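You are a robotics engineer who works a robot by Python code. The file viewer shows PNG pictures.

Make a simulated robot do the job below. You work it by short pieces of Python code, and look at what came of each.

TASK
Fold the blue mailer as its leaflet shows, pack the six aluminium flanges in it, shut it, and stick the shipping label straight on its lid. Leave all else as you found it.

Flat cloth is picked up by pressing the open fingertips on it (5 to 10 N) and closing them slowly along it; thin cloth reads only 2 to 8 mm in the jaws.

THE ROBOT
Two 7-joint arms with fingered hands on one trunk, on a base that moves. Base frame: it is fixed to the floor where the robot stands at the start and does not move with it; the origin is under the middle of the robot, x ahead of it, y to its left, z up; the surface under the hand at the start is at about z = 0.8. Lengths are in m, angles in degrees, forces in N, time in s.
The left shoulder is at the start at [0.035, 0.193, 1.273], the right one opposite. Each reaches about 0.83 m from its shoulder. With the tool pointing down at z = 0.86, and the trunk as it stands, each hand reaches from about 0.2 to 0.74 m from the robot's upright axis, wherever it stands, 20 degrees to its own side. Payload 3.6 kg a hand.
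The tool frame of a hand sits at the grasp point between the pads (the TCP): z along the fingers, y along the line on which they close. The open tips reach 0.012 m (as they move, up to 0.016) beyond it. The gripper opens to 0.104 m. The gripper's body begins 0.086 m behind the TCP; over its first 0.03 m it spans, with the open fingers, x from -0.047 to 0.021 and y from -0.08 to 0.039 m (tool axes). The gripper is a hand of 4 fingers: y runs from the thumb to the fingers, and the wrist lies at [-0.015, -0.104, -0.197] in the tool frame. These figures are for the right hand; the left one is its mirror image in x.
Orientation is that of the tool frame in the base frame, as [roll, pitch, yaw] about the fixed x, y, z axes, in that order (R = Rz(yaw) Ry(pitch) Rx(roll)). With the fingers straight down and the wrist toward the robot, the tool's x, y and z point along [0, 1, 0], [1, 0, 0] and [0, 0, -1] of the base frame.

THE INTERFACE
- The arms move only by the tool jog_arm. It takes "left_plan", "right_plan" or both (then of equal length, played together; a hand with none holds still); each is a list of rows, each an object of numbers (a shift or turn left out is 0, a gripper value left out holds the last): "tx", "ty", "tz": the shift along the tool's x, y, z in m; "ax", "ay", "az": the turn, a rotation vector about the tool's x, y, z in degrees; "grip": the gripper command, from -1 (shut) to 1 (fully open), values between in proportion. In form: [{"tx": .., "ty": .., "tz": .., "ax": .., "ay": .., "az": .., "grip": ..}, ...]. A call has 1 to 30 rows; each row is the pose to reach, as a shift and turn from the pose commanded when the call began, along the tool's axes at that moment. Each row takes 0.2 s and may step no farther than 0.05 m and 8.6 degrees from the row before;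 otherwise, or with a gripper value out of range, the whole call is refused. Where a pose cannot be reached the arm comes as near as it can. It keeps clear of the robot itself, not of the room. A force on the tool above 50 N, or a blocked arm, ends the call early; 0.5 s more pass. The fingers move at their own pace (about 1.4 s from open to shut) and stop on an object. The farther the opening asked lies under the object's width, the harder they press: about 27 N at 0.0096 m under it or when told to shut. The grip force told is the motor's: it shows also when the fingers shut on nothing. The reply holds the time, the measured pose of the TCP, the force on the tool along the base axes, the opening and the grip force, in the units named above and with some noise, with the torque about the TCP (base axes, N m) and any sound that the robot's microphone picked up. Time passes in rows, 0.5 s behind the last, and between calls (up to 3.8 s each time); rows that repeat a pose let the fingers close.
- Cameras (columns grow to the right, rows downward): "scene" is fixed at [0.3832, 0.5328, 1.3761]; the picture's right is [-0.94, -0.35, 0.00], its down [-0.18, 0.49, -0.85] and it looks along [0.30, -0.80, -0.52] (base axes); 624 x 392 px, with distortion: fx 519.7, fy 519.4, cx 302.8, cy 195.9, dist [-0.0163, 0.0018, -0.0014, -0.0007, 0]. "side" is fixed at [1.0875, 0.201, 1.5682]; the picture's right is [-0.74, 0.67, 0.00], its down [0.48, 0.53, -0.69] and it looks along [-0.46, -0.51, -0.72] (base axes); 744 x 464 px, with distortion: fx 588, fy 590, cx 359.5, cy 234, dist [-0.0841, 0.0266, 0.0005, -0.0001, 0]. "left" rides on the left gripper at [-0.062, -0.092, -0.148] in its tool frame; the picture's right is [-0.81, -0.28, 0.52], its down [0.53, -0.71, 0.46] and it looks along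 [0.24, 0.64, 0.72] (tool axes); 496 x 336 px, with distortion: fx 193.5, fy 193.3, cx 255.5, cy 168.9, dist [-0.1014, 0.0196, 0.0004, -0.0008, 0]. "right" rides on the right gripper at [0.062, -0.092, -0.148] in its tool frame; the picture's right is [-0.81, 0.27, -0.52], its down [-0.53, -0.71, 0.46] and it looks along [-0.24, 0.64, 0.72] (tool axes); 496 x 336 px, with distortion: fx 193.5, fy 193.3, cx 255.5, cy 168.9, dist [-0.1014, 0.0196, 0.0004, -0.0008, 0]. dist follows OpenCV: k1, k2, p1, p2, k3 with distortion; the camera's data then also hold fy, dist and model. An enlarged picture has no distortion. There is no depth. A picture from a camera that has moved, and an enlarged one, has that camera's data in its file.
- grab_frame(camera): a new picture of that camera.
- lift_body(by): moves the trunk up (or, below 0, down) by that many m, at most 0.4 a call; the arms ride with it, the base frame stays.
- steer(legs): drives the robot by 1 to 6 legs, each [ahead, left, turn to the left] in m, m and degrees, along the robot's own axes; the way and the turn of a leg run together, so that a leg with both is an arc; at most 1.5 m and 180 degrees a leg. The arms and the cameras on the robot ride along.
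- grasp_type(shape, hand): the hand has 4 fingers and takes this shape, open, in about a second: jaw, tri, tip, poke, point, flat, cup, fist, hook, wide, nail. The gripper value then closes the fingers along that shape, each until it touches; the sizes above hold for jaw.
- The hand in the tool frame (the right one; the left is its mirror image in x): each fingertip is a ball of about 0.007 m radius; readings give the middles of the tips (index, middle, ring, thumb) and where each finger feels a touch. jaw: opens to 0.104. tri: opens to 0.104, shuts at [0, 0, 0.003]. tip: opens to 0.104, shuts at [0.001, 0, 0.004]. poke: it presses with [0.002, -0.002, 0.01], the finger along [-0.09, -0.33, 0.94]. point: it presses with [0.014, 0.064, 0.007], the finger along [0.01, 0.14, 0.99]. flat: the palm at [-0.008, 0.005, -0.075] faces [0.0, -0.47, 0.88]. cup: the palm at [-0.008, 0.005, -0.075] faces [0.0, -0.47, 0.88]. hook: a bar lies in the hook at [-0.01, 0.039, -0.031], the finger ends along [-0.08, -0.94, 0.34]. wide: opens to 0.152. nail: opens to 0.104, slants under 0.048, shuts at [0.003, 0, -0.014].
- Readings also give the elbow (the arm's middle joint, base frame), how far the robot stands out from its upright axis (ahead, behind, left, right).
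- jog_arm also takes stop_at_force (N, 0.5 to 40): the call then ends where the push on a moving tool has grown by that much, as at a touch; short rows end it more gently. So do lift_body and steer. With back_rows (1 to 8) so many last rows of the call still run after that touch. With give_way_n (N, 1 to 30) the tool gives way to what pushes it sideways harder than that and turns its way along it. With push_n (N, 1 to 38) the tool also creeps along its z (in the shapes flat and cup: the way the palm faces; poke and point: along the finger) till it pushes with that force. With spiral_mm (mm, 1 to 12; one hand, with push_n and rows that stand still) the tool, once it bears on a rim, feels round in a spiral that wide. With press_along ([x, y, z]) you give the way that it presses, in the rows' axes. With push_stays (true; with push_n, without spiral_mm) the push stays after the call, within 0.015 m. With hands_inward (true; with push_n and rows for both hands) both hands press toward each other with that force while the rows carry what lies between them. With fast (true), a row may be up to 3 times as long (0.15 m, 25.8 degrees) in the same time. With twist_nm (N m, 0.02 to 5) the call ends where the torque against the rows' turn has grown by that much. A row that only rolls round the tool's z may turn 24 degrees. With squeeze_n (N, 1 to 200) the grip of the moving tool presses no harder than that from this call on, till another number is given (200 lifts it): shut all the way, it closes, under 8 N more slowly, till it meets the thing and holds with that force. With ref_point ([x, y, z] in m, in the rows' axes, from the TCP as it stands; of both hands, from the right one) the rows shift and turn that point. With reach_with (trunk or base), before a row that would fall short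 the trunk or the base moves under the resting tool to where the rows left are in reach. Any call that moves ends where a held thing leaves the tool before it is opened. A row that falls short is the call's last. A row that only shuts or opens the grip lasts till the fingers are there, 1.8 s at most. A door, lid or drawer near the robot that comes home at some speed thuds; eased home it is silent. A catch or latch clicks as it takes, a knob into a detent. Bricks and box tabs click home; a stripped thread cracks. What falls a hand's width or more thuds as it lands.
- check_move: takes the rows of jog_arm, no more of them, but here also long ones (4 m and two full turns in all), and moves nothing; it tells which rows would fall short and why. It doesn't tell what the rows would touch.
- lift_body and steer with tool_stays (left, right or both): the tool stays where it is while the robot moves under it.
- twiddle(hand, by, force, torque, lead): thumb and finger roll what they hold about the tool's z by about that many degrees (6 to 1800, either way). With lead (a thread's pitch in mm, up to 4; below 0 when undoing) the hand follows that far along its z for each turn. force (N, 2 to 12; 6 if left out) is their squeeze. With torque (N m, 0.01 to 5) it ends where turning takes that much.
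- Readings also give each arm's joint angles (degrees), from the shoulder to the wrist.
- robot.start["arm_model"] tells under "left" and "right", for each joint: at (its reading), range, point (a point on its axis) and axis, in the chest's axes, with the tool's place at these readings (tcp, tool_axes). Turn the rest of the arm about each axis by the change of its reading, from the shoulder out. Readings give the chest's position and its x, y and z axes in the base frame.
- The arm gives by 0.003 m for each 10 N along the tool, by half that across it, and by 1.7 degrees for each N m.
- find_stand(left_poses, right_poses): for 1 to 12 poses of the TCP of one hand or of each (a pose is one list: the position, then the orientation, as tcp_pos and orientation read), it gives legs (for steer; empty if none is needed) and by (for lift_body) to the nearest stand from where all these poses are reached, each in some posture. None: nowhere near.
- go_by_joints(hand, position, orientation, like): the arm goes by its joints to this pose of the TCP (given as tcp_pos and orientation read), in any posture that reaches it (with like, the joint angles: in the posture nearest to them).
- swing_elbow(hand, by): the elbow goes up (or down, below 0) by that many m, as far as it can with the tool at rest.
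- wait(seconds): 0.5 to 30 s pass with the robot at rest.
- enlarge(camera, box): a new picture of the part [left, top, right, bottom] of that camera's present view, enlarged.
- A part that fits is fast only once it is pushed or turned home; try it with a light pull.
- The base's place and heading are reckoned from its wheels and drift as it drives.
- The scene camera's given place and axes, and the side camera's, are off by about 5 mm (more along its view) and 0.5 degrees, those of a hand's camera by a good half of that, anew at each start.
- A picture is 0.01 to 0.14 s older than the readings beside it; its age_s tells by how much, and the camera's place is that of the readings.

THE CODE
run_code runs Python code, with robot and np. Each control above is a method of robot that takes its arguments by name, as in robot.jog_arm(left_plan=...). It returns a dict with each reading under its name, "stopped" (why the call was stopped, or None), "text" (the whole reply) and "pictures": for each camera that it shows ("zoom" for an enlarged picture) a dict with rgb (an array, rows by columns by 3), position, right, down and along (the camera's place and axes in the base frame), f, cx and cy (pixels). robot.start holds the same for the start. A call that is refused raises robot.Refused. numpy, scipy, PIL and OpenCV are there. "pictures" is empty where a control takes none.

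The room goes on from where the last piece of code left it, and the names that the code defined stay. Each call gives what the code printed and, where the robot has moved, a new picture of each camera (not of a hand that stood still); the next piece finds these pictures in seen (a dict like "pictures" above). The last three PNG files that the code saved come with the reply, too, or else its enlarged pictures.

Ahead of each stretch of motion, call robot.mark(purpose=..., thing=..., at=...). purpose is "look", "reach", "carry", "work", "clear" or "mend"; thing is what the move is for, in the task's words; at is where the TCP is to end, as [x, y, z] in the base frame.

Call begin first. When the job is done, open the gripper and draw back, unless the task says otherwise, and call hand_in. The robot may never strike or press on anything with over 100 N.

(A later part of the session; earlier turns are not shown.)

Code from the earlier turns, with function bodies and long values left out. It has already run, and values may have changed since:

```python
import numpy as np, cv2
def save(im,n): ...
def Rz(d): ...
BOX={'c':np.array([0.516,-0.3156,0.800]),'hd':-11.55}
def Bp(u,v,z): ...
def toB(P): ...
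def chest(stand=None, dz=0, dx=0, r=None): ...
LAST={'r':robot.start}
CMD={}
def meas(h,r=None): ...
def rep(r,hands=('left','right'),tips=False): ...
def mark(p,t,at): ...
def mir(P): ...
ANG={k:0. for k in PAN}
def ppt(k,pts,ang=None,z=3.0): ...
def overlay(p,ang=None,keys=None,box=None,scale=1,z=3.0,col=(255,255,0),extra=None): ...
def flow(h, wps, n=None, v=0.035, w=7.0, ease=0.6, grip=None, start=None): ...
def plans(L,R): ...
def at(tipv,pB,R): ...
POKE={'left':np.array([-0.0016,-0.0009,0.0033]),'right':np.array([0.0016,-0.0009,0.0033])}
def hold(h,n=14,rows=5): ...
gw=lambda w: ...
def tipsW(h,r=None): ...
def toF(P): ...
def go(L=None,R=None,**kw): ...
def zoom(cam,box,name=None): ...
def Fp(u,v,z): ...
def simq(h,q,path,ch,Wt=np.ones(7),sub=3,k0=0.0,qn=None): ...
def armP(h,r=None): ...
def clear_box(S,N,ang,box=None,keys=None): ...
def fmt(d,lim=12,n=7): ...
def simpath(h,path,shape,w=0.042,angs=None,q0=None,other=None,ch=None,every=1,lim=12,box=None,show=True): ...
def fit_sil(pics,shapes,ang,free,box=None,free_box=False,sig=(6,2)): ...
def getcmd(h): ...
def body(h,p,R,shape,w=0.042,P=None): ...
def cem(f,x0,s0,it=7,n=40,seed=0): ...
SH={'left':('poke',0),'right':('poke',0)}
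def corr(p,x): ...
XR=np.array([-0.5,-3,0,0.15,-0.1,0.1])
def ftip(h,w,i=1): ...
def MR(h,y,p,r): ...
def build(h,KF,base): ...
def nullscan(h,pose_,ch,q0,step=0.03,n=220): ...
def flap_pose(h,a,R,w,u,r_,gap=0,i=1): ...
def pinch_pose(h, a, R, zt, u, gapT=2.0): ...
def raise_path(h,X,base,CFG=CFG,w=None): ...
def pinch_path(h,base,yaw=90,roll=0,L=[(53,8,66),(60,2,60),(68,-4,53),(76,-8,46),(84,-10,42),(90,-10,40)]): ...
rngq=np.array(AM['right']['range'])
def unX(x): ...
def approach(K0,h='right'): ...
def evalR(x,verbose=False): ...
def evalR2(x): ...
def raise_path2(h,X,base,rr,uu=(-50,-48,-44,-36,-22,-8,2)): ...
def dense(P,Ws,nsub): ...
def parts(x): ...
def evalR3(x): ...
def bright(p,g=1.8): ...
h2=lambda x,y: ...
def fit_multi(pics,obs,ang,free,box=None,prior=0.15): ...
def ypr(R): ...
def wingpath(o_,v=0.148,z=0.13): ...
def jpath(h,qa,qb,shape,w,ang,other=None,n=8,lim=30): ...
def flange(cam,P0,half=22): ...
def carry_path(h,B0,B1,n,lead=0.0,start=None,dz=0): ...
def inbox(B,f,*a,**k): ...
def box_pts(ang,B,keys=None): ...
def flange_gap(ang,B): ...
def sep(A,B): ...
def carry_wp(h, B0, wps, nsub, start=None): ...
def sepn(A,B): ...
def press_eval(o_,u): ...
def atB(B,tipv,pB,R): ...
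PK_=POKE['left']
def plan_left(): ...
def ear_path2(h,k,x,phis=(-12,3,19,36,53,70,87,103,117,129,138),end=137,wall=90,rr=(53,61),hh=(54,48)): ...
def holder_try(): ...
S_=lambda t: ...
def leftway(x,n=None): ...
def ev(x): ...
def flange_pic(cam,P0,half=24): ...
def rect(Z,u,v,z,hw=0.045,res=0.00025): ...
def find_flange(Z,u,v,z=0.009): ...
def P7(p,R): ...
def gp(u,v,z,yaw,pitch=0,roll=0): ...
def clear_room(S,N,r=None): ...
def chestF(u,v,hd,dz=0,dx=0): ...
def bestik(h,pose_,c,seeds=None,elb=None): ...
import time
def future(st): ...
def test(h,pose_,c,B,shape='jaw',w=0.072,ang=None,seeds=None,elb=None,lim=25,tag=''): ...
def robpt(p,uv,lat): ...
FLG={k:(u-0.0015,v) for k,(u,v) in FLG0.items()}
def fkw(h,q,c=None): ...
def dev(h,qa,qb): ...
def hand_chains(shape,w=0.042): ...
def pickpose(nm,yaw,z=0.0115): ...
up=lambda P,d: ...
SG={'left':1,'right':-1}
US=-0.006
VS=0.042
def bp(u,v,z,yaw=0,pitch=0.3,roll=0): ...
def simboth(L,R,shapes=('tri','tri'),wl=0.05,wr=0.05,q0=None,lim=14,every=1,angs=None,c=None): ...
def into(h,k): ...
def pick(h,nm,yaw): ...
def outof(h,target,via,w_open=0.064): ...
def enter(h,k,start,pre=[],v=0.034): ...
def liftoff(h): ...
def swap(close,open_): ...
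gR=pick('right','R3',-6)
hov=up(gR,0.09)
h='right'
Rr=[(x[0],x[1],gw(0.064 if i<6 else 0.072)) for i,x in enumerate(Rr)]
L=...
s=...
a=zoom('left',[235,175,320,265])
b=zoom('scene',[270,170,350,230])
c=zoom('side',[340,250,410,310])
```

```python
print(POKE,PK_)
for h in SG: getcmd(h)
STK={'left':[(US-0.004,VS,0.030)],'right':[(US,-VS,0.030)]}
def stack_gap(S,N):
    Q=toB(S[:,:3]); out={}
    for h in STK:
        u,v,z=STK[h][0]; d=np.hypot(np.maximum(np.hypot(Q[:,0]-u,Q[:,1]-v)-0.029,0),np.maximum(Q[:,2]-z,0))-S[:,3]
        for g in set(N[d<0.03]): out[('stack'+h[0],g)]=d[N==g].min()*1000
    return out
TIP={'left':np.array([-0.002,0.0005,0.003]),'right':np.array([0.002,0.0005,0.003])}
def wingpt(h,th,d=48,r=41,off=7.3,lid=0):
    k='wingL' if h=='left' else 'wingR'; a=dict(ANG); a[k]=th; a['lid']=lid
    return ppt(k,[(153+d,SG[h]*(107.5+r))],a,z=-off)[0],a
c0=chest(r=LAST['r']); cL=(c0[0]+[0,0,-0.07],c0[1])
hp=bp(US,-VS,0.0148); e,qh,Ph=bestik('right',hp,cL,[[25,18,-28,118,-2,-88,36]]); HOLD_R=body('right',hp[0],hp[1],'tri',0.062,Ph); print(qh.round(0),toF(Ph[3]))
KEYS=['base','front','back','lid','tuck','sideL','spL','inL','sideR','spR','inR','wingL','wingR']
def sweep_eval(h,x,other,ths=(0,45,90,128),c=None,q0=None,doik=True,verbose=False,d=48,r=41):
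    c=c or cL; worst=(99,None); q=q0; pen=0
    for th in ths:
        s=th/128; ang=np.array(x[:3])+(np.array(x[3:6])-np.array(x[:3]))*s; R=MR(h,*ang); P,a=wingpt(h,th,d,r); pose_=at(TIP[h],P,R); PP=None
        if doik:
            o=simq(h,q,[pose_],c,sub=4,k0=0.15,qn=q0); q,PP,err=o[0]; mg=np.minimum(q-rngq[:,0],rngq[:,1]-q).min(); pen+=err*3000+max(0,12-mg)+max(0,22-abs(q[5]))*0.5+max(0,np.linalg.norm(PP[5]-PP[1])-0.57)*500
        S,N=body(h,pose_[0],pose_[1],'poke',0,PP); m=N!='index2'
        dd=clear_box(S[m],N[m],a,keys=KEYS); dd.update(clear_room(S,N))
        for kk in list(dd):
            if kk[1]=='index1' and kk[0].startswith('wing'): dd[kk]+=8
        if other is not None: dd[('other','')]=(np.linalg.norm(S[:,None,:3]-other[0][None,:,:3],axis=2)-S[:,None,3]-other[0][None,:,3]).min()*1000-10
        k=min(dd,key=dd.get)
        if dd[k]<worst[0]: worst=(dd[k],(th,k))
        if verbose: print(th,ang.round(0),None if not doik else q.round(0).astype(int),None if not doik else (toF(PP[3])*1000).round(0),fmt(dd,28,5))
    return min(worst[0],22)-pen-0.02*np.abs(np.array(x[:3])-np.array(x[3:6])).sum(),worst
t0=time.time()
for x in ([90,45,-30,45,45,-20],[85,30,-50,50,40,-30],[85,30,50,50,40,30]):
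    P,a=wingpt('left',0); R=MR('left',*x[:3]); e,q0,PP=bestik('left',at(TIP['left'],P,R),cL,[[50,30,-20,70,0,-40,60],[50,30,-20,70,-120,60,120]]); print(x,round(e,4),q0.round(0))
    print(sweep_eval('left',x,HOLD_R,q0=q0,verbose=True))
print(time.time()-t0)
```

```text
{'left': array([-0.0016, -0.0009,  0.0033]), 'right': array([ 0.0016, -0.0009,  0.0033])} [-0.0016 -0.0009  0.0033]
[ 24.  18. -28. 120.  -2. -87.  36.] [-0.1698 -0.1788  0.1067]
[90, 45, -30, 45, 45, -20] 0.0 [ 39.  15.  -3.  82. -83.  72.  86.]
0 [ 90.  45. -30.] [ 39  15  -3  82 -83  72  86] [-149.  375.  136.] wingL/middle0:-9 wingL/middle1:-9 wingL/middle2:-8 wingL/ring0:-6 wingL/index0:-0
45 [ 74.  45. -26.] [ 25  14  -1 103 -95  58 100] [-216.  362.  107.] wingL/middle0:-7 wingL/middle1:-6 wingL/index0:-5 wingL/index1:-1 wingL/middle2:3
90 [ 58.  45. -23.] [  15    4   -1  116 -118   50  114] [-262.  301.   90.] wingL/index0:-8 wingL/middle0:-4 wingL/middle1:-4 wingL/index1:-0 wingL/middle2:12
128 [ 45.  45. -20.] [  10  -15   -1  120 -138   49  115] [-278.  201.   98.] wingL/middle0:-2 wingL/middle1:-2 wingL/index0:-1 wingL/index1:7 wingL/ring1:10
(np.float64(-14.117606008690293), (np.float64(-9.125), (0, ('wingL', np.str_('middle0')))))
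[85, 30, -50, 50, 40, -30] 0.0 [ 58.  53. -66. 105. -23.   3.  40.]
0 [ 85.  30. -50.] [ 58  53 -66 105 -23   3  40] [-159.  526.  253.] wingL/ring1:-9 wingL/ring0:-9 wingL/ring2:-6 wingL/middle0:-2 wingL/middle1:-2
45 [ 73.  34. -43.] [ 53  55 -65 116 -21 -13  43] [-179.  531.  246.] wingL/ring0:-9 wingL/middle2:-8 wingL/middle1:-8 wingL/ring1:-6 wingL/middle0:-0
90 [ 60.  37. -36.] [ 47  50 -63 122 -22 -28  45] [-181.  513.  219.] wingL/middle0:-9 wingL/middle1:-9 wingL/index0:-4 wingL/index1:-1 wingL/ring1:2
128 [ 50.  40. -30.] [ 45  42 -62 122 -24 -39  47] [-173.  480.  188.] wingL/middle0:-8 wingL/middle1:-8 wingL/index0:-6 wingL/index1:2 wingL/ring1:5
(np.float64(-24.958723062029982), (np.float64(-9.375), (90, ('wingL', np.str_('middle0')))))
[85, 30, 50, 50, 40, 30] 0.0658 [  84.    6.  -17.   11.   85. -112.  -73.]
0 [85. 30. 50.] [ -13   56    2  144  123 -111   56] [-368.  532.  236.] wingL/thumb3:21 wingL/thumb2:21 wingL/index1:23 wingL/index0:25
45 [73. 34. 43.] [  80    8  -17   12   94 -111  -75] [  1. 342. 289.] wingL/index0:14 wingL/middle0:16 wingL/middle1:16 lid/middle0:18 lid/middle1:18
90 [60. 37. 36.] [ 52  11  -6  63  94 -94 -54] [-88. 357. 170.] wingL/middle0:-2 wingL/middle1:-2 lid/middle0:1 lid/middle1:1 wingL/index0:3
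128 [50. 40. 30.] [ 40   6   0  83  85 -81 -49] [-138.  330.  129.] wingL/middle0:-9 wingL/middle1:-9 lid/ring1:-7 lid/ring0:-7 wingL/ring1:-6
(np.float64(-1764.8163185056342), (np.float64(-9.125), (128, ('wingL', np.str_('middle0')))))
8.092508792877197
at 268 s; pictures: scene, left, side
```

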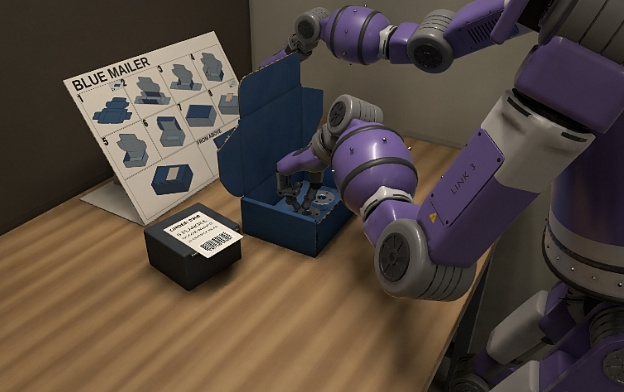

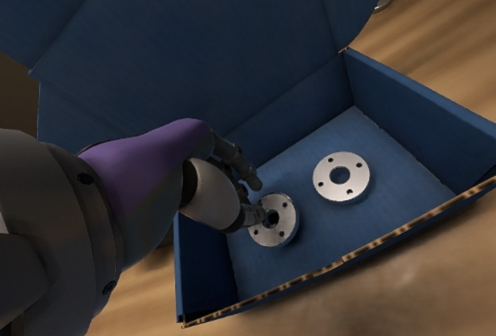

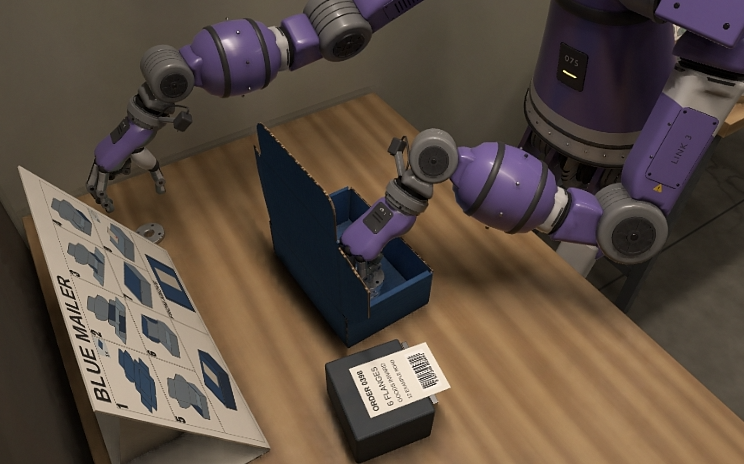

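```python
TIP=POKE
t0=time.time()
for x in ([-10,10,60,-35,10,60],[0,0,60,-30,0,60],[0,10,55,-20,20,55]):
    P,a=wingpt('left',0); R=MR('left',*x[:3]); e,q0,PP=bestik('left',at(TIP['left'],P,R),cL,[[40,40,-20,90,-30,-50,30]]); print(x,round(e,4),q0.round(0))
    print(sweep_eval('left',x,HOLD_R,q0=q0,verbose=True))
print(time.time()-t0)
```

```text
[-10, 10, 60, -35, 10, 60] 0.0 [ 29.  23. -12. 102.  61. -42.  28.]
0 [-10.  10.  60.] [ 29  23 -12 102  61 -42  28] [-204.  404.  125.] wingL/thumb3:2 wingL/middle2:9 wingL/index1:10 wingL/middle1:11 wingL/thumb2:11
45 [-19.  10.  60.] [ 19  16  -8 114  41 -44  41] [-251.  367.  102.] wingL/thumb3:2 wingL/thumb2:2 wingL/index1:21 wingL/middle2:23 wingL/middle1:25
90 [-28.  10.  60.] [ 11   2  -7 122  22 -46  44] [-283.  284.   88.] wingL/thumb3:14 wingL/thumb2:14 wingL/index1:27
128 [-35.  10.  60.] [  8 -13  -8 122   6 -44  42] [-293.  203.   98.] wingL/index1:26 wingL/index0:27 wingL/thumb3:28 wingL/thumb2:28
(np.float64(-0.7836057905563933), (np.float64(2.0120779420015644), (45, ('wingL', np.str_('thumb3')))))
[0, 0, 60, -30, 0, 60] 0.0 [ 37.  12.  -0.  92.  63. -69.  19.]
0 [ 0.  0. 60.] [ 37  12   0  92  63 -69  19] [-157.  358.  126.] wingL/thumb3:-1 wingL/thumb2:3 wingL/middle2:14 wingL/index1:16 wingL/middle1:16
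45 [-11.   0.  60.] [ 25   9   1 109  51 -65  31] [-211.  335.  102.] wingL/thumb3:2 wingL/thumb2:2 wingL/index1:25 wingL/thumb1:28
90 [-21.   0.  60.] [ 17  -1   0 120  32 -62  39] [-249.  275.   90.] wingL/thumb3:17 wingL/thumb2:17 wingL/index1:28
128 [-30.   0.  60.] [ 13 -14  -3 122  15 -59  41] [-264.  204.   98.] wingL/index0:24 lid/index1:24 wingL/index1:25 lid/index0:25
(np.float64(-4.639965454602754), (np.float64(-1.0260003390788275), (0, ('wingL', np.str_('thumb3')))))
[0, 10, 55, -20, 20, 55] 0.0 [ 34.  16.  -5.  96.  65. -59.  13.]
0 [ 0. 10. 55.] [ 34  16  -5  96  65 -59  13] [-175.  374.  123.] wingL/thumb3:-1 wingL/thumb2:7 wingL/middle2:10 wingL/middle1:13 wingL/index1:13
45 [-7. 14. 55.] [ 23  13  -3 110  55 -54  19] [-227.  356.  103.] wingL/thumb3:3 wingL/thumb2:3 wingL/index1:22 wingL/middle2:26 wingL/middle1:28
90 [-14.  17.  55.] [ 15   5  -3 118  40 -49  22] [-264.  305.   90.] wingL/thumb3:18 wingL/thumb2:18 wingL/index1:25
128 [-20.  20.  55.] [ 11  -6  -5 119  28 -45  20] [-278.  246.   90.] wingL/index0:18 lid/index1:21 lid/index0:21 wingL/middle0:21 wingL/middle1:21
(np.float64(-1.953584181279353), (np.float64(-1.3307504711290563), (0, ('wingL', np.str_('thumb3')))))
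2.287186861038208
at 268 s; pictures: none, as the robot has not moved
```

```python
t0=time.time()
QW=np.array([35,45,-35,100,60,-45,30.])
def f(x):
    s,w=sweep_eval('left',x,HOLD_R,ths=(0,25,50,90,128),doik=False,d=48,r=44)
    pen=0
    for th,ang in ((0,x[:3]),(128,x[3:])):
        P,a=wingpt('left',th,48,44); p,R=at(TIP['left'],P,MR('left',*ang)); wr=p+R@np.array([0.015,-0.104,-0.197]); pen+=max(0,np.linalg.norm(wr-(Fp(-0.283,0.28,0.40)))-0.54)*300
    return s-pen,w
b=cem(f,[-5,10,68,-25,10,62],[10,12,8,10,10,8],it=7,n=36); print(b,time.time()-t0)
x=b[1]; P,a=wingpt('left',0,48,44); e,q0,PP=bestik('left',at(TIP['left'],P,MR('left',*x[:3])),cL,[QW]); print(e,q0.round(0))
sweep_eval('left',x,HOLD_R,q0=q0,verbose=True,ths=(0,25,50,90,128),d=48,r=44)
```

```text
(np.float64(9.492231495780356), array([ 12.1329,  12.491 ,  76.5897, -22.572 ,  12.3534,  66.2888]), (np.float64(10.395100032143441), (0, ('wingL', np.str_('thumb3'))))) 22.526580095291138
3.6526734206548436e-06 [ 44.  18.  -9.  65. 106. -68. -15.]
0 [12. 12. 77.] [ 44  18  -9  65 106 -68 -15] [-130.  388.  151.] wingL/thumb3:10 wingL/thumb2:11 disp/wrist:12 disp/flange:12 disp/ring1:18
25 [ 5. 12. 75.] [ 34  20  -7  81 101 -57  -8] [-178.  394.  130.] wingL/thumb3:12 wingL/thumb2:12 disp/wrist:18 disp/flange:18 disp/ring1:20
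50 [-1. 12. 73.] [ 26  20  -7  95  93 -48   1] [-219.  392.  116.] wingL/thumb3:15 wingL/thumb2:15 disp/ring1:21 disp/ring2:21 disp/ring0:25
90 [-12.  12.  69.] [ 16  13  -6 110  66 -40  18] [-264.  350.   97.] wingL/thumb3:25 wingL/thumb2:25 disp/ring1:27 disp/ring2:27
128 [-23.  12.  66.] [ 11  -9   0 117  40 -46  19] [-280.  229.   92.] wingL/index0:22 wingL/middle0:23 wingL/middle1:23 lid/index1:24 lid/index0:24
at 268 s; pictures: none, as the robot has not moved
```

```python
XS=np.array([10,12,74,-22,12,64.]); DW,RW=53,47
P0,_=wingpt('left',2,DW,RW); print(P0*1000)
pre=at(TIP['left'],P0+[0.006,0.052,0.008],MR('left',*XS[:3])); preH=up(pre,0.07)
p=CMD['left']; print(toB(p[0]))
L=flow('left',[bp(US-0.004,VS+0.008,0.088),(Bp(-0.025,0.10,0.118),MR('left',2,3,12)),(Bp(-0.01,0.19,0.165),MR('left',6,8,45)),preH],v=0.04,w=7.5)
o=simpath('left',L,'tri',0.002,lim=25)
print(robot.check_move(**plans(L,None))['text'][:200])
q=o[-1][0]; c=chest(r=LAST['r'])
ns=nullscan('left',pre,cL,q,step=0.05,n=30)
for i,q,el,mg in ns[::5]: print(i,q.round(0).astype(int),el.round(0),round(mg))
```

```text
[ 85.2798 154.7785 130.4327]
[-0.0037  0.0408  0.0511]
0 [ 37   8 -49 106  -5 -86  46] e0 elb [-160  316  186] 
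1 [ 37  10 -48 110  -3 -89  45] e0 elb [-160  325  187] 
2 [ 33  16 -42 118   3 -86  44] e0 elb [-181  358  186] 
3 [ 29  23 -35 124  13 -79  43] e0 elb [-206  395  191] 
4 [ 26  30 -27 125  26 -70  41] e0 elb [-228  429  202] 
5 [ 22  36 -20 123  41 -60  36] e0 elb [-247  458  217] 
6 [ 21  40 -16 118  58 -52  28] e0 elb [-257  478  231] 
7 [ 21  41 -14 112  74 -47  18] e0 elb [-256  484  236] 
8 [ 25  39 -13 104  88 -49   8] e0 elb [-241  477  232] 
9 [ 30  35 -12  94  98 -53   0] e0 elb [-215  463  227] 
10 [ 35  31 -11  84 104 -59  -6] e0 elb [-185  448  227] wingL/index2:19 wingL/middle2:22
11 [ 41  28 -11  73 108 -63 -11] e0 elb [-157  435  231] wingL/index2:24
12 [ 46  26 -11  65 111 -67 -14] e0 elb [-135  426  238] 
every row is in reach
left fingertips at the last pose, as now bent (base frame): [[0.813, -0.105, 1.021], [0.8, -0.095, 1.0], [0.809, -0.034, 0.999], [0.787, -0.093, 1.007]]
-29 [ 63  45 -62  65 163 -49 -36] [-124.  501.  248.] 1
-24 [ 58  43 -53  65 154 -50 -32] [-129.  494.  234.] 10
-19 [ 55  41 -44  65 145 -52 -27] [-133.  484.  219.] 19
-14 [ 51  38 -35  65 136 -55 -23] [-136.  473.  205.] 28
-9 [ 49  34 -26  65 127 -59 -19] [-137.  459.  191.] 37
-4 [ 47  30 -17  65 118 -63 -16] [-137.  442.  178.] 46
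0 [ 46  26 -11  65 111 -67 -14] [-135.  426.  168.] 48
5 [ 45  21  -2  65 102 -72 -13] [-131.  405.  159.] 43
10 [ 45  16   7  65  94 -78 -12] [-124.  383.  153.] 37
15 [ 46  10  15  65  85 -83 -12] [-115.  361.  151.] 32
20 [ 48   5  24  65  77 -89 -13] [-104.  339.  152.] 26
25 [ 50   1  32  65  68 -94 -14] [-92. 318. 157.] 21
at 268 s; pictures: scene, side
```

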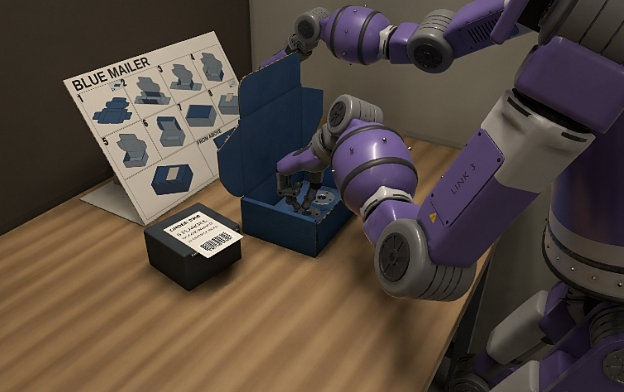

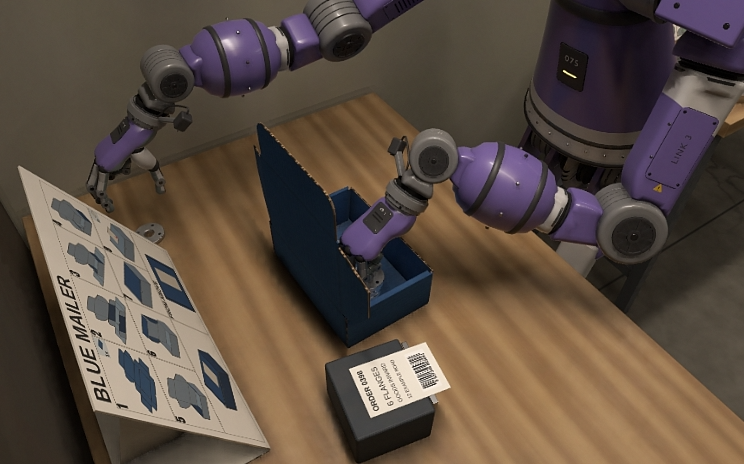

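```python
mark('clear','flange',L[-1][0])
r=go(L); rep(r,('left',))
mark('reach','lid wing of the mailer',pre[0])
r=robot.grasp_type(shape='poke',hand='left'); SH['left']=('poke',0); SH['right']=('jaw',0.072)
mark('reach','flange',gR[0])
r=robot.lift_body(by=-0.07); rep(r); print(r['chest position'],r['chest axes'],r['stands out'],r['trunk travel left (down, up)'])
for h in SG: CMD[h]=meas(h); print(h,getcmd(h),(toF(CMD[h][0])*1000).round(1))
print(toF(armP('right')[1]),toF(armP('left')[1]))
print(robot.check_move(**plans(None,[gR]))['text'][:200])
```

```text
t 270.9 stopped: None
  left tcpB [ 89.9 209.9 210.1] F [-0.2  0.2 -0.3] w 0.0001 ff 9.9 elbowB [-0.272  0.376  0.236] q [ 45  26 -11  66 111 -66 -14]
    tipsB [[93.0, 203.4, 217.7], [93.3, 207.7, 200.6], [99.5, 279.4, 203.1], [87.4, 208.0, 210.4]]
   | left joints allow a turn about the tool's z of: [40.0, -130.0]
   (resync left )
t 270.9 stopped: None
  left tcpB [ 89.9 209.9 210.1] F [-0.2  0.2 -0.3] w 0.0001 ff 9.9 elbowB [-0.272  0.376  0.236] q [ 45  26 -11  66 111 -66 -14]
   | left joints allow a turn about the tool's z of: [40.0, -130.0]
t 273.9 stopped: None
  left tcpB [ 92.4 209.9 138.7] F [-0.4  0.  -1.1] w 0.0001 ff 0.0 elbowB [-0.266  0.361  0.132] q [ 48  22   1  77 101 -71  -7]
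  right tcpB [ 249.9 -279.2   32.3] F [-0.4  0.2  0.4] w 0.0726 ff 0.1 elbowB [-0.145 -0.256  0.198] q [ 68  24  -6  60  19 -64   6]
[0.2881, -0.186, 1.2011] [[0.8961, -0.0676, -0.4386], [0.0753, 0.9972, 0.0], [0.4374, -0.033, 0.8987]] [0.737, 0.26, 0.41, 0.419] [-0.425, 0.111]
left [-0.3786  0.3686 -0.0199] [229.7 270.8 138.7]
right [-0.036   0.6583 -1.7237] [ 402.  -213.1   30.6]
[-0.2154 -0.1011  0.3923] [-0.2546  0.2821  0.3923]
every row is in reach
right fingertips at the last pose, as now bent (base frame): [[0.923, -0.603, 0.808], [0.918, -0.619, 0.808], [0.865, -0.621, 0.867], [0.837, -0.586, 0.809]]
at 274 s; pictures: scene, right, left, side
```

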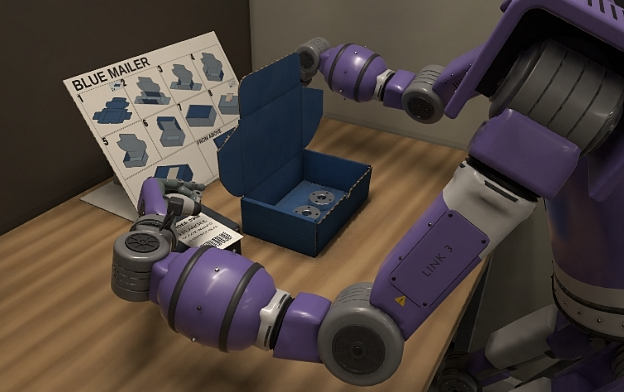

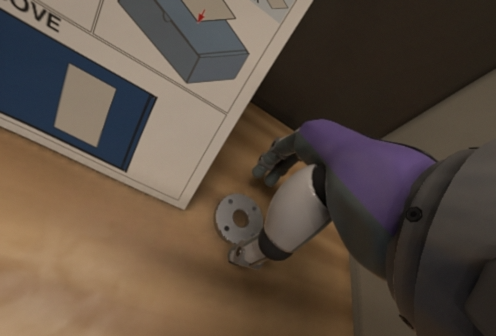

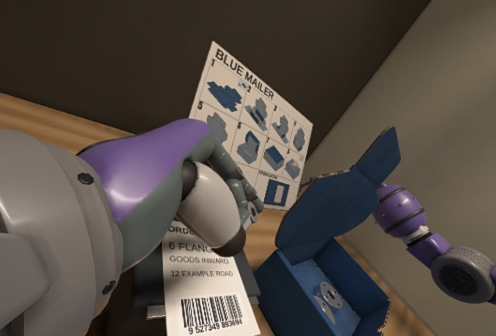

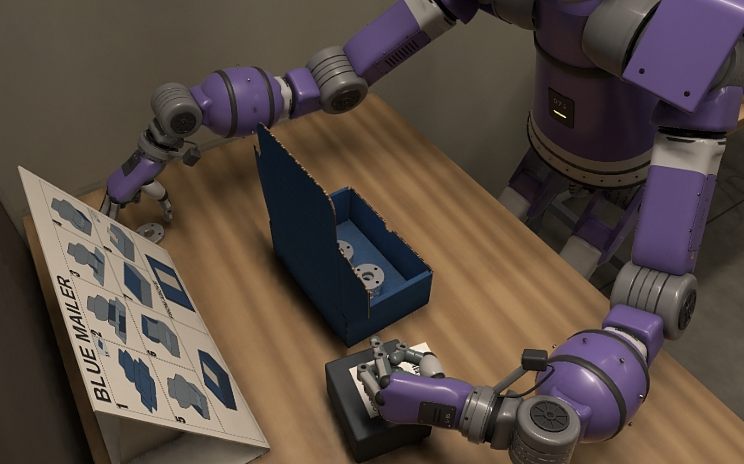

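```python
Zf=corr(flange_pic('right',Fp(*FLG['R3'],0.009)),XR); im,g=rect(Zf,*FLG['R3'],0.009); im=im.copy(); n=len(g)//2; cv2.circle(im,(n,n),104,(255,0,0),1); cv2.circle(im,(n,n),39,(255,0,0),1); save(im,'o1.png')
c=chest(r=LAST['r']); ch=c
qg=simq('right',LAST['r']['right_joint angles'],[gR],c)[-1][0]
z=0.0118+0.003+0.018+0.0004; fin=bp(US,-VS,z,6)
Rr=[up(gR,0.004),up(gR,0.012)]
Rr+=flow('right',[gp(0.33,-0.222,0.034,2,0.3),gp(0.21,-0.222,0.045,14,0.3),bp(-0.012,-0.225,0.078,22),bp(-0.018,-0.155,0.101,22),bp(US-0.004,-0.078,0.099,14),bp(US,-VS,0.066,7),up(fin,0.007)],start=Rr[-1],v=0.04,ease=0.4)+[up(fin,0.002),fin]
FR3=FLG.pop('R3')
qe=simboth(None,Rr,shapes=('poke','tri'),q0={'left':LAST['r']['left_joint angles'],'right':qg},lim=25)
print(robot.check_move(**plans(None,Rr))['text'][:200])
```

```text
0 hh335 L [ 92 210 139] [ 48  22   1  77 101 -71  -7] e0 elb [-133  411  134]  
        R [ 250 -278   15] [ 67  23  -6  58  19 -62   5] e0 elb [   7 -199  194] 
1 hh335 L [ 92 210 139] [ 48  22   1  77 101 -71  -7] e0 elb [-133  411  134]  
        R [ 250 -278   23] [ 67  23  -6  59  19 -63   5] e0 elb [   7 -200  195] 
2 hh338 L [ 92 210 139] [ 48  22   1  77 101 -71  -7] e0 elb [-133  411  134]  
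        R [ 227 -281   27] [ 62  26  -5  68  22 -67   4] e0 elb [ -13 -214  181] 
3 hh341 L [ 92 210 139] [ 48  22   1  77 101 -71  -7] e0 elb [-133  411  134]  
        R [ 199 -284   31] [ 56  28  -3  77  25 -70   2] e0 elb [ -37 -230  169] 
4 hh344 L [ 92 210 139] [ 48  22   1  77 101 -71  -7] e0 elb [-133  411  134]  
        R [ 167 -286   35] [ 50  31   0  85  30 -72   1] e0 elb [ -65 -247  159] 
5 hh348 L [ 92 210 139] [ 48  22   1  77 101 -71  -7] e0 elb [-133  411  134]  
        R [ 130 -287   38] [ 42  34   3  94  34 -74  -1] e0 elb [ -97 -264  152] 
6 hh351 L [ 92 210 139] [ 48  22   1  77 101 -71  -7] e0 elb [-133  411  134]  
        R [  91 -286   41] [ 34  36   7 103  39 -75  -2] e0 elb [-132 -279  148] 
7 hh353 L [ 92 210 139] [ 48  22   1  77 101 -71  -7] e0 elb [-133  411  134]  
        R [  55 -281   45] [ 27  37  11 110  43 -76  -4] e0 elb [-163 -290  148] 
8 hh355 L [ 92 210 139] [ 48  22   1  77 101 -71  -7] e0 elb [-133  411  134]  
        R [  19 -264   58] [ 20  38  15 119  46 -78  -4] e0 elb [-191 -297  149] 
9 hh355 L [ 92 210 139] [ 48  22   1  77 101 -71  -7] e0 elb [-133  411  134]  
        R [  -9 -234   74] [ 17  38  15 127  47 -82  -3] e0 elb [-204 -299  149] 
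10 hh354 L [ 92 210 139] [ 48  22   1  77 101 -71  -7] e0 elb [-133  411  134]  
        R [ -15 -198   90] [ 21  37  10 132  45 -86   3] e0 elb [-190 -292  146] wingR/index1:22 wingR/index0:22 wingR/middle0:23
11 hh328 L [ 92 210 139] [ 48  22   1  77 101 -71  -7] e0 elb [-133  411  134]  
        R [ -18 -159  101] [ 26  35   3 136  40 -91   9] e0 elb [-169 -279  138] sideR/index2:19 spR/index2:19 wingR/middle0:22
12 hh292 L [ 92 210 139] [ 48  22   1  77 101 -71  -7] e0 elb [-133  411  134]  
        R [ -16 -121  101] [ 30  31  -6 138  30 -95  16] e0 elb [-150 -253  126] spR/middle2:10 sideR/middle2:11 inR/middle2:12
13 hh259 L [ 92 210 139] [ 48  22   1  77 101 -71  -7] e0 elb [-133  411  134]  
        R [-11 -85  99] [ 35  26 -14 137  21 -99  22] e0 elb [-131 -223  116] spR/thumb3:18 inR/thumb3:18 sideR/thumb3:23
14 hh233 L [ 92 210 139] [ 48  22   1  77 101 -71  -7] e0 elb [-133  411  134]  
        R [ -8 -56  88] [  36   21  -21  135   12 -100   26] e0 elb [-125 -195  108] lid/middle0:22 lid/middle1:22 lid/index1:24
15 hh225 L [ 92 210 139] [ 48  22   1  77 101 -71  -7] e0 elb [-133  411  134]  
        R [ -6 -42  64] [ 35  19 -25 132   5 -97  29] e0 elb [-136 -183  101] lid/middle0:21 lid/middle1:21 lid/index1:21
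16 hh230 L [ 92 210 139] [ 48  22   1  77 101 -71  -7] e0 elb [-133  411  134]  
        R [ -6 -42  40] [ 32  19 -26 130   2 -93  31] e0 elb [-150 -186   98] lid/middle0:21 lid/middle1:21 lid/index1:21
17 hh231 L [ 92 210 139] [ 48  22   1  77 101 -71  -7] e0 elb [-133  411  134]  
        R [ -6 -42  35] [ 31  19 -26 129   2 -92  31] e0 elb [-152 -186   98] base/middle2:21 back/middle0:21 back/middle1:21
18 hh232 L [ 92 210 139] [ 48  22   1  77 101 -71  -7] e0 elb [-133  411  134]  
        R [ -6 -42  33] [ 31  19 -26 129   2 -91  31] e0 elb [-153 -187   97] base/middle2:19 base/index2:20 base/thumb3:20
every row is in reach
right fingertips at the last pose, as now bent (base frame): [[0.704, -0.321, 0.83], [0.704, -0.338, 0.83], [0.653, -0.352, 0.889], [0.617, -0.325, 0.831]]
at 274 s; pictures: scene, side, o1.png
```

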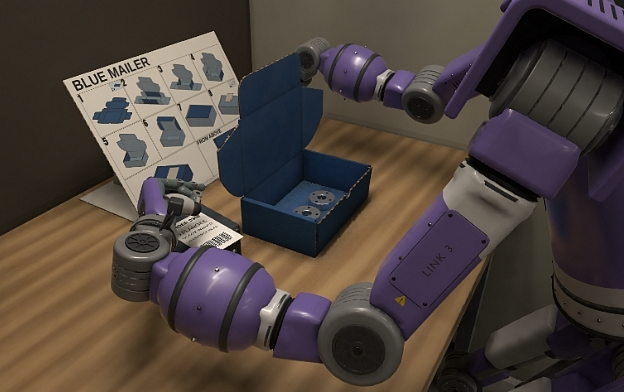

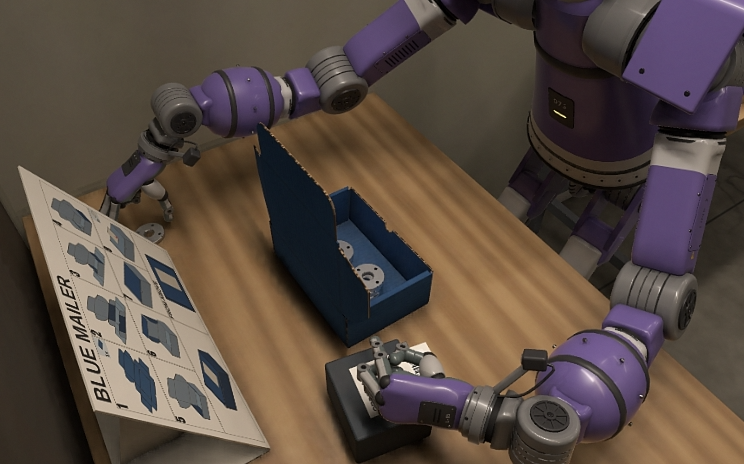

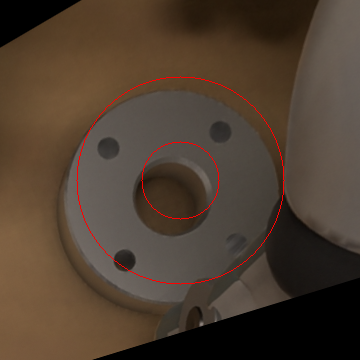

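```python
FLG['R3']=(FR3[0]-0.0025,FR3[1]+0.001); gR=gp(*FLG['R3'],0.0116,-6,0.3); FLG.pop('R3')
mark('reach','flange',gR[0])
r=go(None,[up(gR,0.011)+(gw(0.070),),up(gR,0.004)+(gw(0.068),),gR+(gw(0.064),)]); rep(r,('right',))
r=go(None,[gR+(gw(0.058),),gR+(gw(0.058),),gR+(-1,)],push_n=4,squeeze_n=8); rep(r,('right',))
print(r['right_fingertips'],getcmd('right'),toF(CMD['right'][0]))
b=zoom('right',[200,150,300,270])
```

```text
t 275.0 stopped: None
  right tcpB [ 248.  -279.    12.2] F [-0.2 -0.2 -0.1] w 0.0628 ff 0.1 elbowB [-0.148 -0.254  0.191] q [ 66  23  -6  58  18 -61   5]
    tipsB [[286.5, -276.9, 8.6], [285.1, -292.4, 8.7], [237.8, -302.8, 68.2], [210.4, -274.2, 9.1]]
   | right_touch: [-, -, -, [0.0038, -0.043, 0.0121]]
   | right joints allow a turn about the tool's z of: [70.0, -40.0]
t 275.0 stopped: None
  right tcpB [ 248.  -279.    12.2] F [-0.2 -0.2 -0.1] w 0.0628 ff 0.1 elbowB [-0.148 -0.254  0.191] q [ 66  23  -6  58  18 -61   5]
   | right_touch: [-, -, -, [0.0038, -0.043, 0.0121]]
   | right joints allow a turn about the tool's z of: [70.0, -40.0]
t 276.5 stopped: None
  right tcpB [ 247.7 -279.1   11.9] F [ 0.3 -0.4  3.8] w 0.0478 ff 8.3 elbowB [-0.148 -0.254  0.191] q [ 66  23  -6  58  18 -61   5]
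    tipsB [[279.4, -275.4, 8.1], [278.5, -292.0, 8.1], [236.9, -302.5, 72.5], [216.6, -274.8, 8.9]]
   | left_mean force: [0.12, -0.11, -0.19]
   | right_mean force: [-0.65, 0.06, 3.17]
   | right_touch: [[0.0057, 0.0262, 0.0035], [-0.0083, 0.0262, 0.0052], -, [0.0009, -0.028, 0.0054]]
   | right joints allow a turn about the tool's z of: [60.0, -40.0]
t 276.5 stopped: None
  right tcpB [ 247.7 -279.1   11.9] F [ 0.3 -0.4  3.8] w 0.0478 ff 8.3 elbowB [-0.148 -0.254  0.191] q [ 66  23  -6  58  18 -61   5]
   | left_mean force: [0.12, -0.11, -0.19]
   | right_mean force: [-0.65, 0.06, 3.17]
   | right_touch: [[0.0057, 0.0262, 0.0035], [-0.0083, 0.0262, 0.0052], -, [0.0009, -0.028, 0.0054]]
   | right joints allow a turn about the tool's z of: [60.0, -40.0]
[[0.0079, 0.0309, 0.004], [-0.0086, 0.0323, 0.004], [-0.0246, -0.0072, -0.0607], [0.0, -0.0314, 0.0028]] [-0.2587  1.3495 -2.146 ] [ 0.3994 -0.2123  0.0098]
at 276 s; pictures: scene, right, side, 732_zoom.png
```

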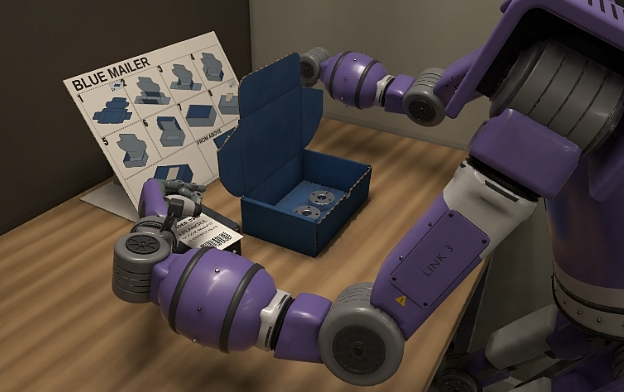

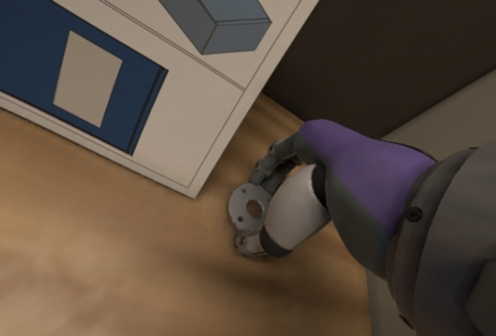

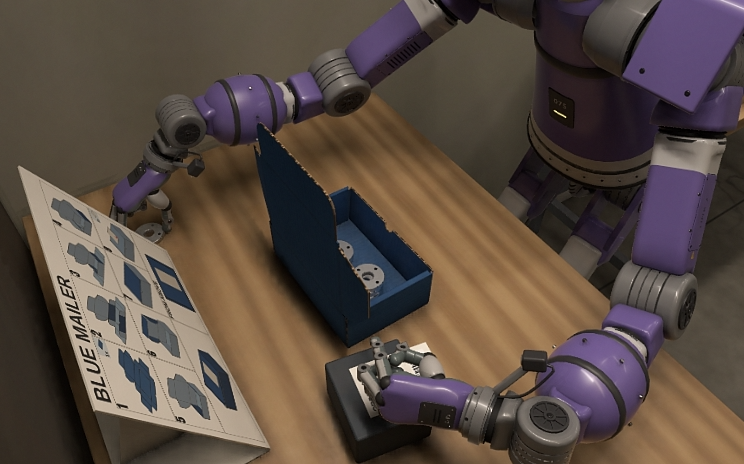

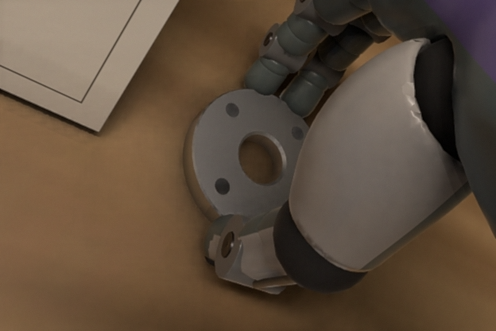

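```python
Rr=[up(gR,0.003),up(gR,0.011)]+Rr[2:]
mark('carry','flange',fin[0])
r=go(None,Rr); rep(r,('right',))
b=zoom('right',[100,100,320,280])
```

```text
t 280.8 stopped: None
  right tcpB [ -5.1 -42.2  32.4] F [-0.1  1.   1. ] w 0.0471 ff 8.4 elbowB [-0.308 -0.237  0.096] q [ 31  19 -26 129   2 -91  30]
    tipsB [[24.7, -31.0, 28.6], [27.9, -47.3, 28.5], [-6.8, -67.5, 99.0], [-34.9, -46.2, 29.2]]
   | right_touch: [[0.0062, 0.0269, 0.0044], [-0.0098, 0.0266, 0.0042], -, [0.0001, -0.0254, 0.0026]]
   | right joints allow a turn about the tool's z of: [80.0, -240.0]
t 280.8 stopped: None
  right tcpB [ -5.1 -42.2  32.4] F [-0.1  1.   1. ] w 0.0471 ff 8.4 elbowB [-0.308 -0.237  0.096] q [ 31  19 -26 129   2 -91  30]
   | right_touch: [[0.0062, 0.0269, 0.0044], [-0.0098, 0.0266, 0.0042], -, [0.0001, -0.0254, 0.0026]]
   | right joints allow a turn about the tool's z of: [80.0, -240.0]
at 281 s; pictures: scene, right, side, 735_zoom.png
```

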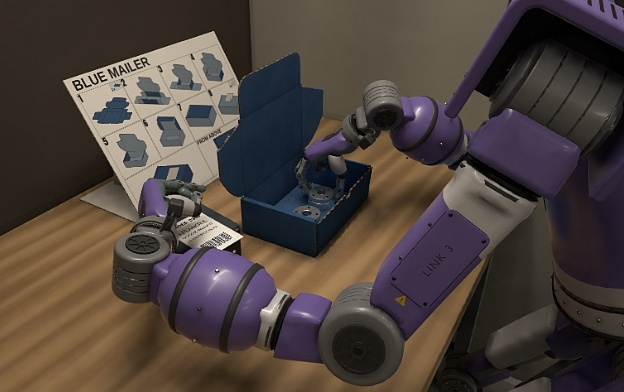

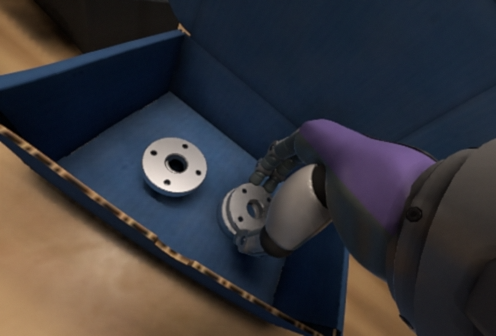

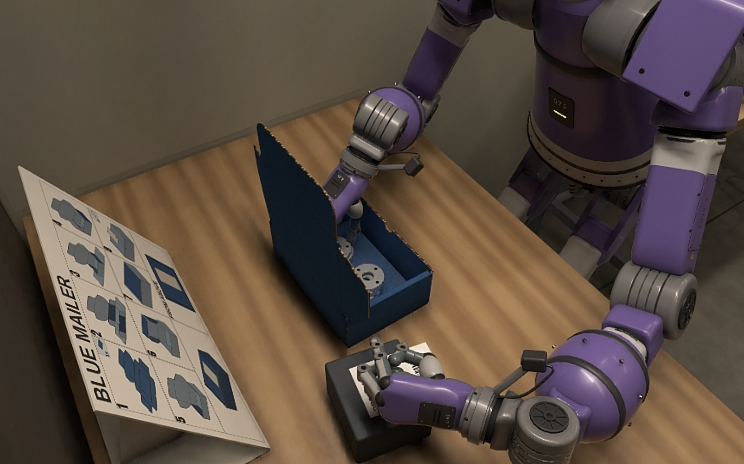

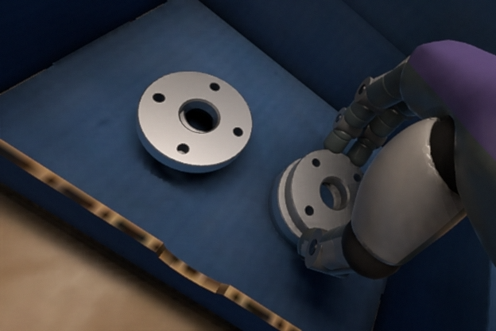

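```python
Z=[zoom('side',[200,100,500,360]),zoom('scene',[190,40,420,260])]
SH={'left':('poke',0),'right':('jaw',0.047)}
a3,bx3=fit_sil(Z[:1],SH,ANG,['lid','wingL','wingR','tuck','front'],free_box=True)
zl=zoom('left',[190,110,420,336]); save(overlay(zl,ANG,extra=tipsW('left')[:1]),'o1.png')
hp=bp(US-0.001,-VS,0.0148,5)
def sweep_path(h,XS,th0,th1,d,r,step=9,lid=0):
    P=[];A=[]; n=int(np.ceil((th1-th0)/step))
    for th in np.linspace(th0,th1,n+1):
        s=np.clip(th/128,0,1); ang=XS[:3]+(XS[3:]-XS[:3])*s; p,a=wingpt(h,th,d,r,lid=lid); P.append(at(TIP[h],p,MR(h,*ang))); A.append(a)
    return P,A
P,A=sweep_path('left',XS,2,125,DW,RW)
hook=flow('left',[(P[0][0]+Rz(BOX['hd'])@np.array([0.007,0.02,0.002]),P[0][1]),(P[0][0]+Rz(BOX['hd'])@np.array([0.005,0.0,0]),P[0][1])],v=0.02)
L=hook+P; AA=[A[0]]*len(hook)+A
qe=simboth(L,[hp],shapes=('poke','tri'),wr=0.068,angs=AA,lim=25,every=2)
```

```text
sil {'lid': 0.5, 'wingL': 2.0, 'wingR': 13.4, 'tuck': -6.4, 'front': 89.4} box [145.5  58.2   0. ] 1.53
0 hh221 L [ 93 195 135] [ 47  20   0  78 100 -70  -7] e0 elb [-133  404  130] wingL/index2:18 
        R [ -7 -42  15] [ 29  19 -26 127   0 -88  31] e0 elb [-164 -185   95] base/middle2:0 base/index2:1 base/thumb3:2
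2 hh185 L [ 92 158 130] [ 46  18  -3  82  97 -66  -5] e0 elb [-138  387  121] wingL/index2:6 wingL/thumb3:9 wingL/thumb2:9 
        R [ -7 -42  15] [ 29  19 -26 127   0 -88  31] e0 elb [-164 -185   95] base/middle2:0 base/index2:1 base/thumb3:2
4 hh182 L [ 79 159 130] [ 41  18  -2  88  95 -63  -2] e0 elb [-158  389  114] wingL/index2:1 wingL/thumb3:11 wingL/thumb2:11 
        R [ -7 -42  15] [ 29  19 -26 127   0 -88  31] e0 elb [-164 -185   95] base/middle2:0 base/index2:1 base/thumb3:2
6 hh175 L [ 65 157 130] [ 35  18  -1  97  90 -58   2] e0 elb [-188  388  105] wingL/index2:1 wingL/thumb3:12 wingL/thumb2:12 
        R [ -7 -42  15] [ 29  19 -26 127   0 -88  31] e0 elb [-164 -185   95] base/middle2:0 base/index2:1 base/thumb3:2
8 hh166 L [ 51 150 131] [ 30  18  -1 105  84 -53   8] e0 elb [-215  383   98] wingL/index2:1 wingL/thumb3:15 wingL/thumb2:15 
        R [ -7 -42  15] [ 29  19 -26 127   0 -88  31] e0 elb [-164 -185   95] base/middle2:0 base/index2:1 base/thumb3:2
10 hh154 L [ 41 140 131] [ 25  17  -1 112  75 -48  14] e0 elb [-238  373   93] wingL/index2:1 wingL/thumb3:18 wingL/thumb2:18 
        R [ -7 -42  15] [ 29  19 -26 127   0 -88  31] e0 elb [-164 -185   95] base/middle2:0 base/index2:1 base/thumb3:2
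12 hh141 L [ 33 127 131] [ 22  13  -2 118  64 -46  21] e0 elb [-255  354   87] wingL/index2:1 wingL/index1:20 wingL/thumb3:22 
        R [ -7 -42  15] [ 29  19 -26 127   0 -88  31] e0 elb [-164 -185   95] base/middle2:0 base/index2:1 base/thumb3:2
14 hh127 L [ 30 113 131] [ 19   8  -3 122  52 -45  26] e0 elb [-267  324   82] wingL/index2:0 wingL/index1:20 
        R [ -7 -42  15] [ 29  19 -26 127   0 -88  31] e0 elb [-164 -185   95] base/middle2:0 base/index2:1 base/thumb3:2
16 hh113 L [ 32  98 131] [ 17   2  -5 125  40 -46  30] e0 elb [-274  287   80] wingL/index2:-0 wingL/index1:18 
        R [ -7 -42  15] [ 29  19 -26 127   0 -88  31] e0 elb [-164 -185   95] base/middle2:0 base/index2:1 base/thumb3:2
17 hh107 L [ 34  91 131] [ 17  -2  -6 125  34 -46  31] e0 elb [-276  267   80] wingL/index2:-0 wingL/index1:17 wingL/index0:22 
        R [ -7 -42  15] [ 29  19 -26 127   0 -88  31] e0 elb [-164 -185   95] base/middle2:0 base/index2:1 base/thumb3:2
at 281 s; pictures: o1.png
```

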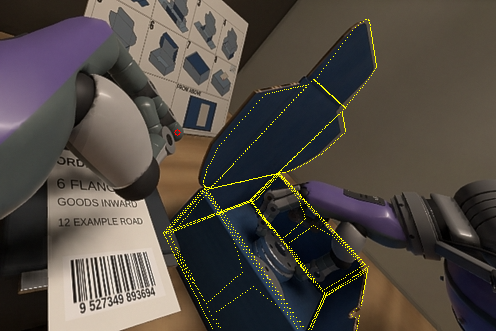

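```python
mark('clear','flange',hp[0])
r=go(None,[CMD['right']+(gw(0.068),),up(hp,0.011),up(hp,0.005),up(hp,0.001)]); rep(r,('right',)); SH['right']=('jaw',0.068)
mark('work','hold the mailer down',hp[0])
r=hold('right',12,4); rep(r,('right',))
if r['right_contact_force'][2]>8 and toB(meas('right')[0])[2]<0.018:
    mark('work','left lid wing of the mailer',L[-1][0])
    r=go(L); rep(r)
    Z=[zoom('side',[200,100,500,360]),zoom('scene',[190,40,420,260])]
```

```text
t 283.0 stopped: None
  right tcpB [ -7.6 -43.7  15.7] F [-0.2  0.3 -0.6] w 0.0669 ff 0.0 elbowB [-0.318 -0.235  0.096] q [ 29  19 -26 127   0 -88  31]
    tipsB [[32.9, -31.0, 12.3], [34.4, -48.6, 12.7], [-12.7, -70.1, 70.6], [-49.2, -48.0, 13.0]]
   | right joints allow a turn about the tool's z of: [80.0, -240.0]
t 283.0 stopped: None
  right tcpB [ -7.6 -43.7  15.7] F [-0.2  0.3 -0.6] w 0.0669 ff 0.0 elbowB [-0.318 -0.235  0.096] q [ 29  19 -26 127   0 -88  31]
   | right joints allow a turn about the tool's z of: [80.0, -240.0]
t 284.3 stopped: None
  right tcpB [ -7.2 -42.8  13.9] F [ 0.8  0.5 12.6] w 0.0701 ff 0.0 elbowB [-0.317 -0.235  0.094] q [ 29  19 -26 127   0 -88  31]
    tipsB [[33.2, -30.2, 10.4], [34.8, -47.7, 10.8], [-12.3, -69.3, 68.8], [-48.8, -47.2, 11.3]]
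   | left_mean force: [-0.13, 0.16, 0.25]
   | right_mean force: [0.49, -0.1, 11.58]
   | right_touch: [-, [-0.0118, 0.0398, 0.012], -, [0.0038, -0.0475, 0.011]]
   | right joints allow a turn about the tool's z of: [90.0, -240.0]
t 284.3 stopped: None
  right tcpB [ -7.2 -42.8  13.9] F [ 0.8  0.5 12.6] w 0.0701 ff 0.0 elbowB [-0.317 -0.235  0.094] q [ 29  19 -26 127   0 -88  31]
   | left_mean force: [-0.13, 0.16, 0.25]
   | right_mean force: [0.49, -0.1, 11.58]
   | right_touch: [-, [-0.0118, 0.0398, 0.012], -, [0.0038, -0.0475, 0.011]]
   | right joints allow a turn about the tool's z of: [90.0, -240.0]
t 288.4 stopped: None
  left tcpB [ 31.6  94.1 132.4] F [-0.5  2.6  0.6] w 0.0001 ff 0.0 elbowB [-0.412  0.254  0.084] q [ 17   5  -9 125  32 -42  39]
    tipsB [[30.0, 90.2, 133.9], [8.6, 134.9, 142.9], [2.9, 147.1, 132.8], [11.2, 123.4, 154.1]]
   | left_touch: [[-0.0046, 0.001, 0.0102], -, -, -]
   | right_touch: [[0.0119, 0.0421, 0.0122], [-0.0118, 0.0391, 0.0114], -, [0.003, -0.0459, 0.0106]]
   | left joints allow a turn about the tool's z of: [310.0, -10.0]
t 288.4 stopped: None
  left tcpB [ 31.6  94.1 132.4] F [-0.5  2.6  0.6] w 0.0001 ff 0.0 elbowB [-0.412  0.254  0.084] q [ 17   5  -9 125  32 -42  39]
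  right tcpB [ -8.5 -41.8  13.2] F [-0.1 -0.9 13.7] w 0.0653 ff 0.2 elbowB [-0.317 -0.235  0.096] q [ 29  19 -26 127   0 -87  31]
   | left_touch: [[-0.0046, 0.001, 0.0102], -, -, -]
   | right_touch: [[0.0119, 0.0421, 0.0122], [-0.0118, 0.0391, 0.0114], -, [0.003, -0.0459, 0.0106]]
   | left joints allow a turn about the tool's z of: [310.0, -10.0]
at 288 s; pictures: scene, right, left, side, 743_zoom.png, 744_zoom.png
```

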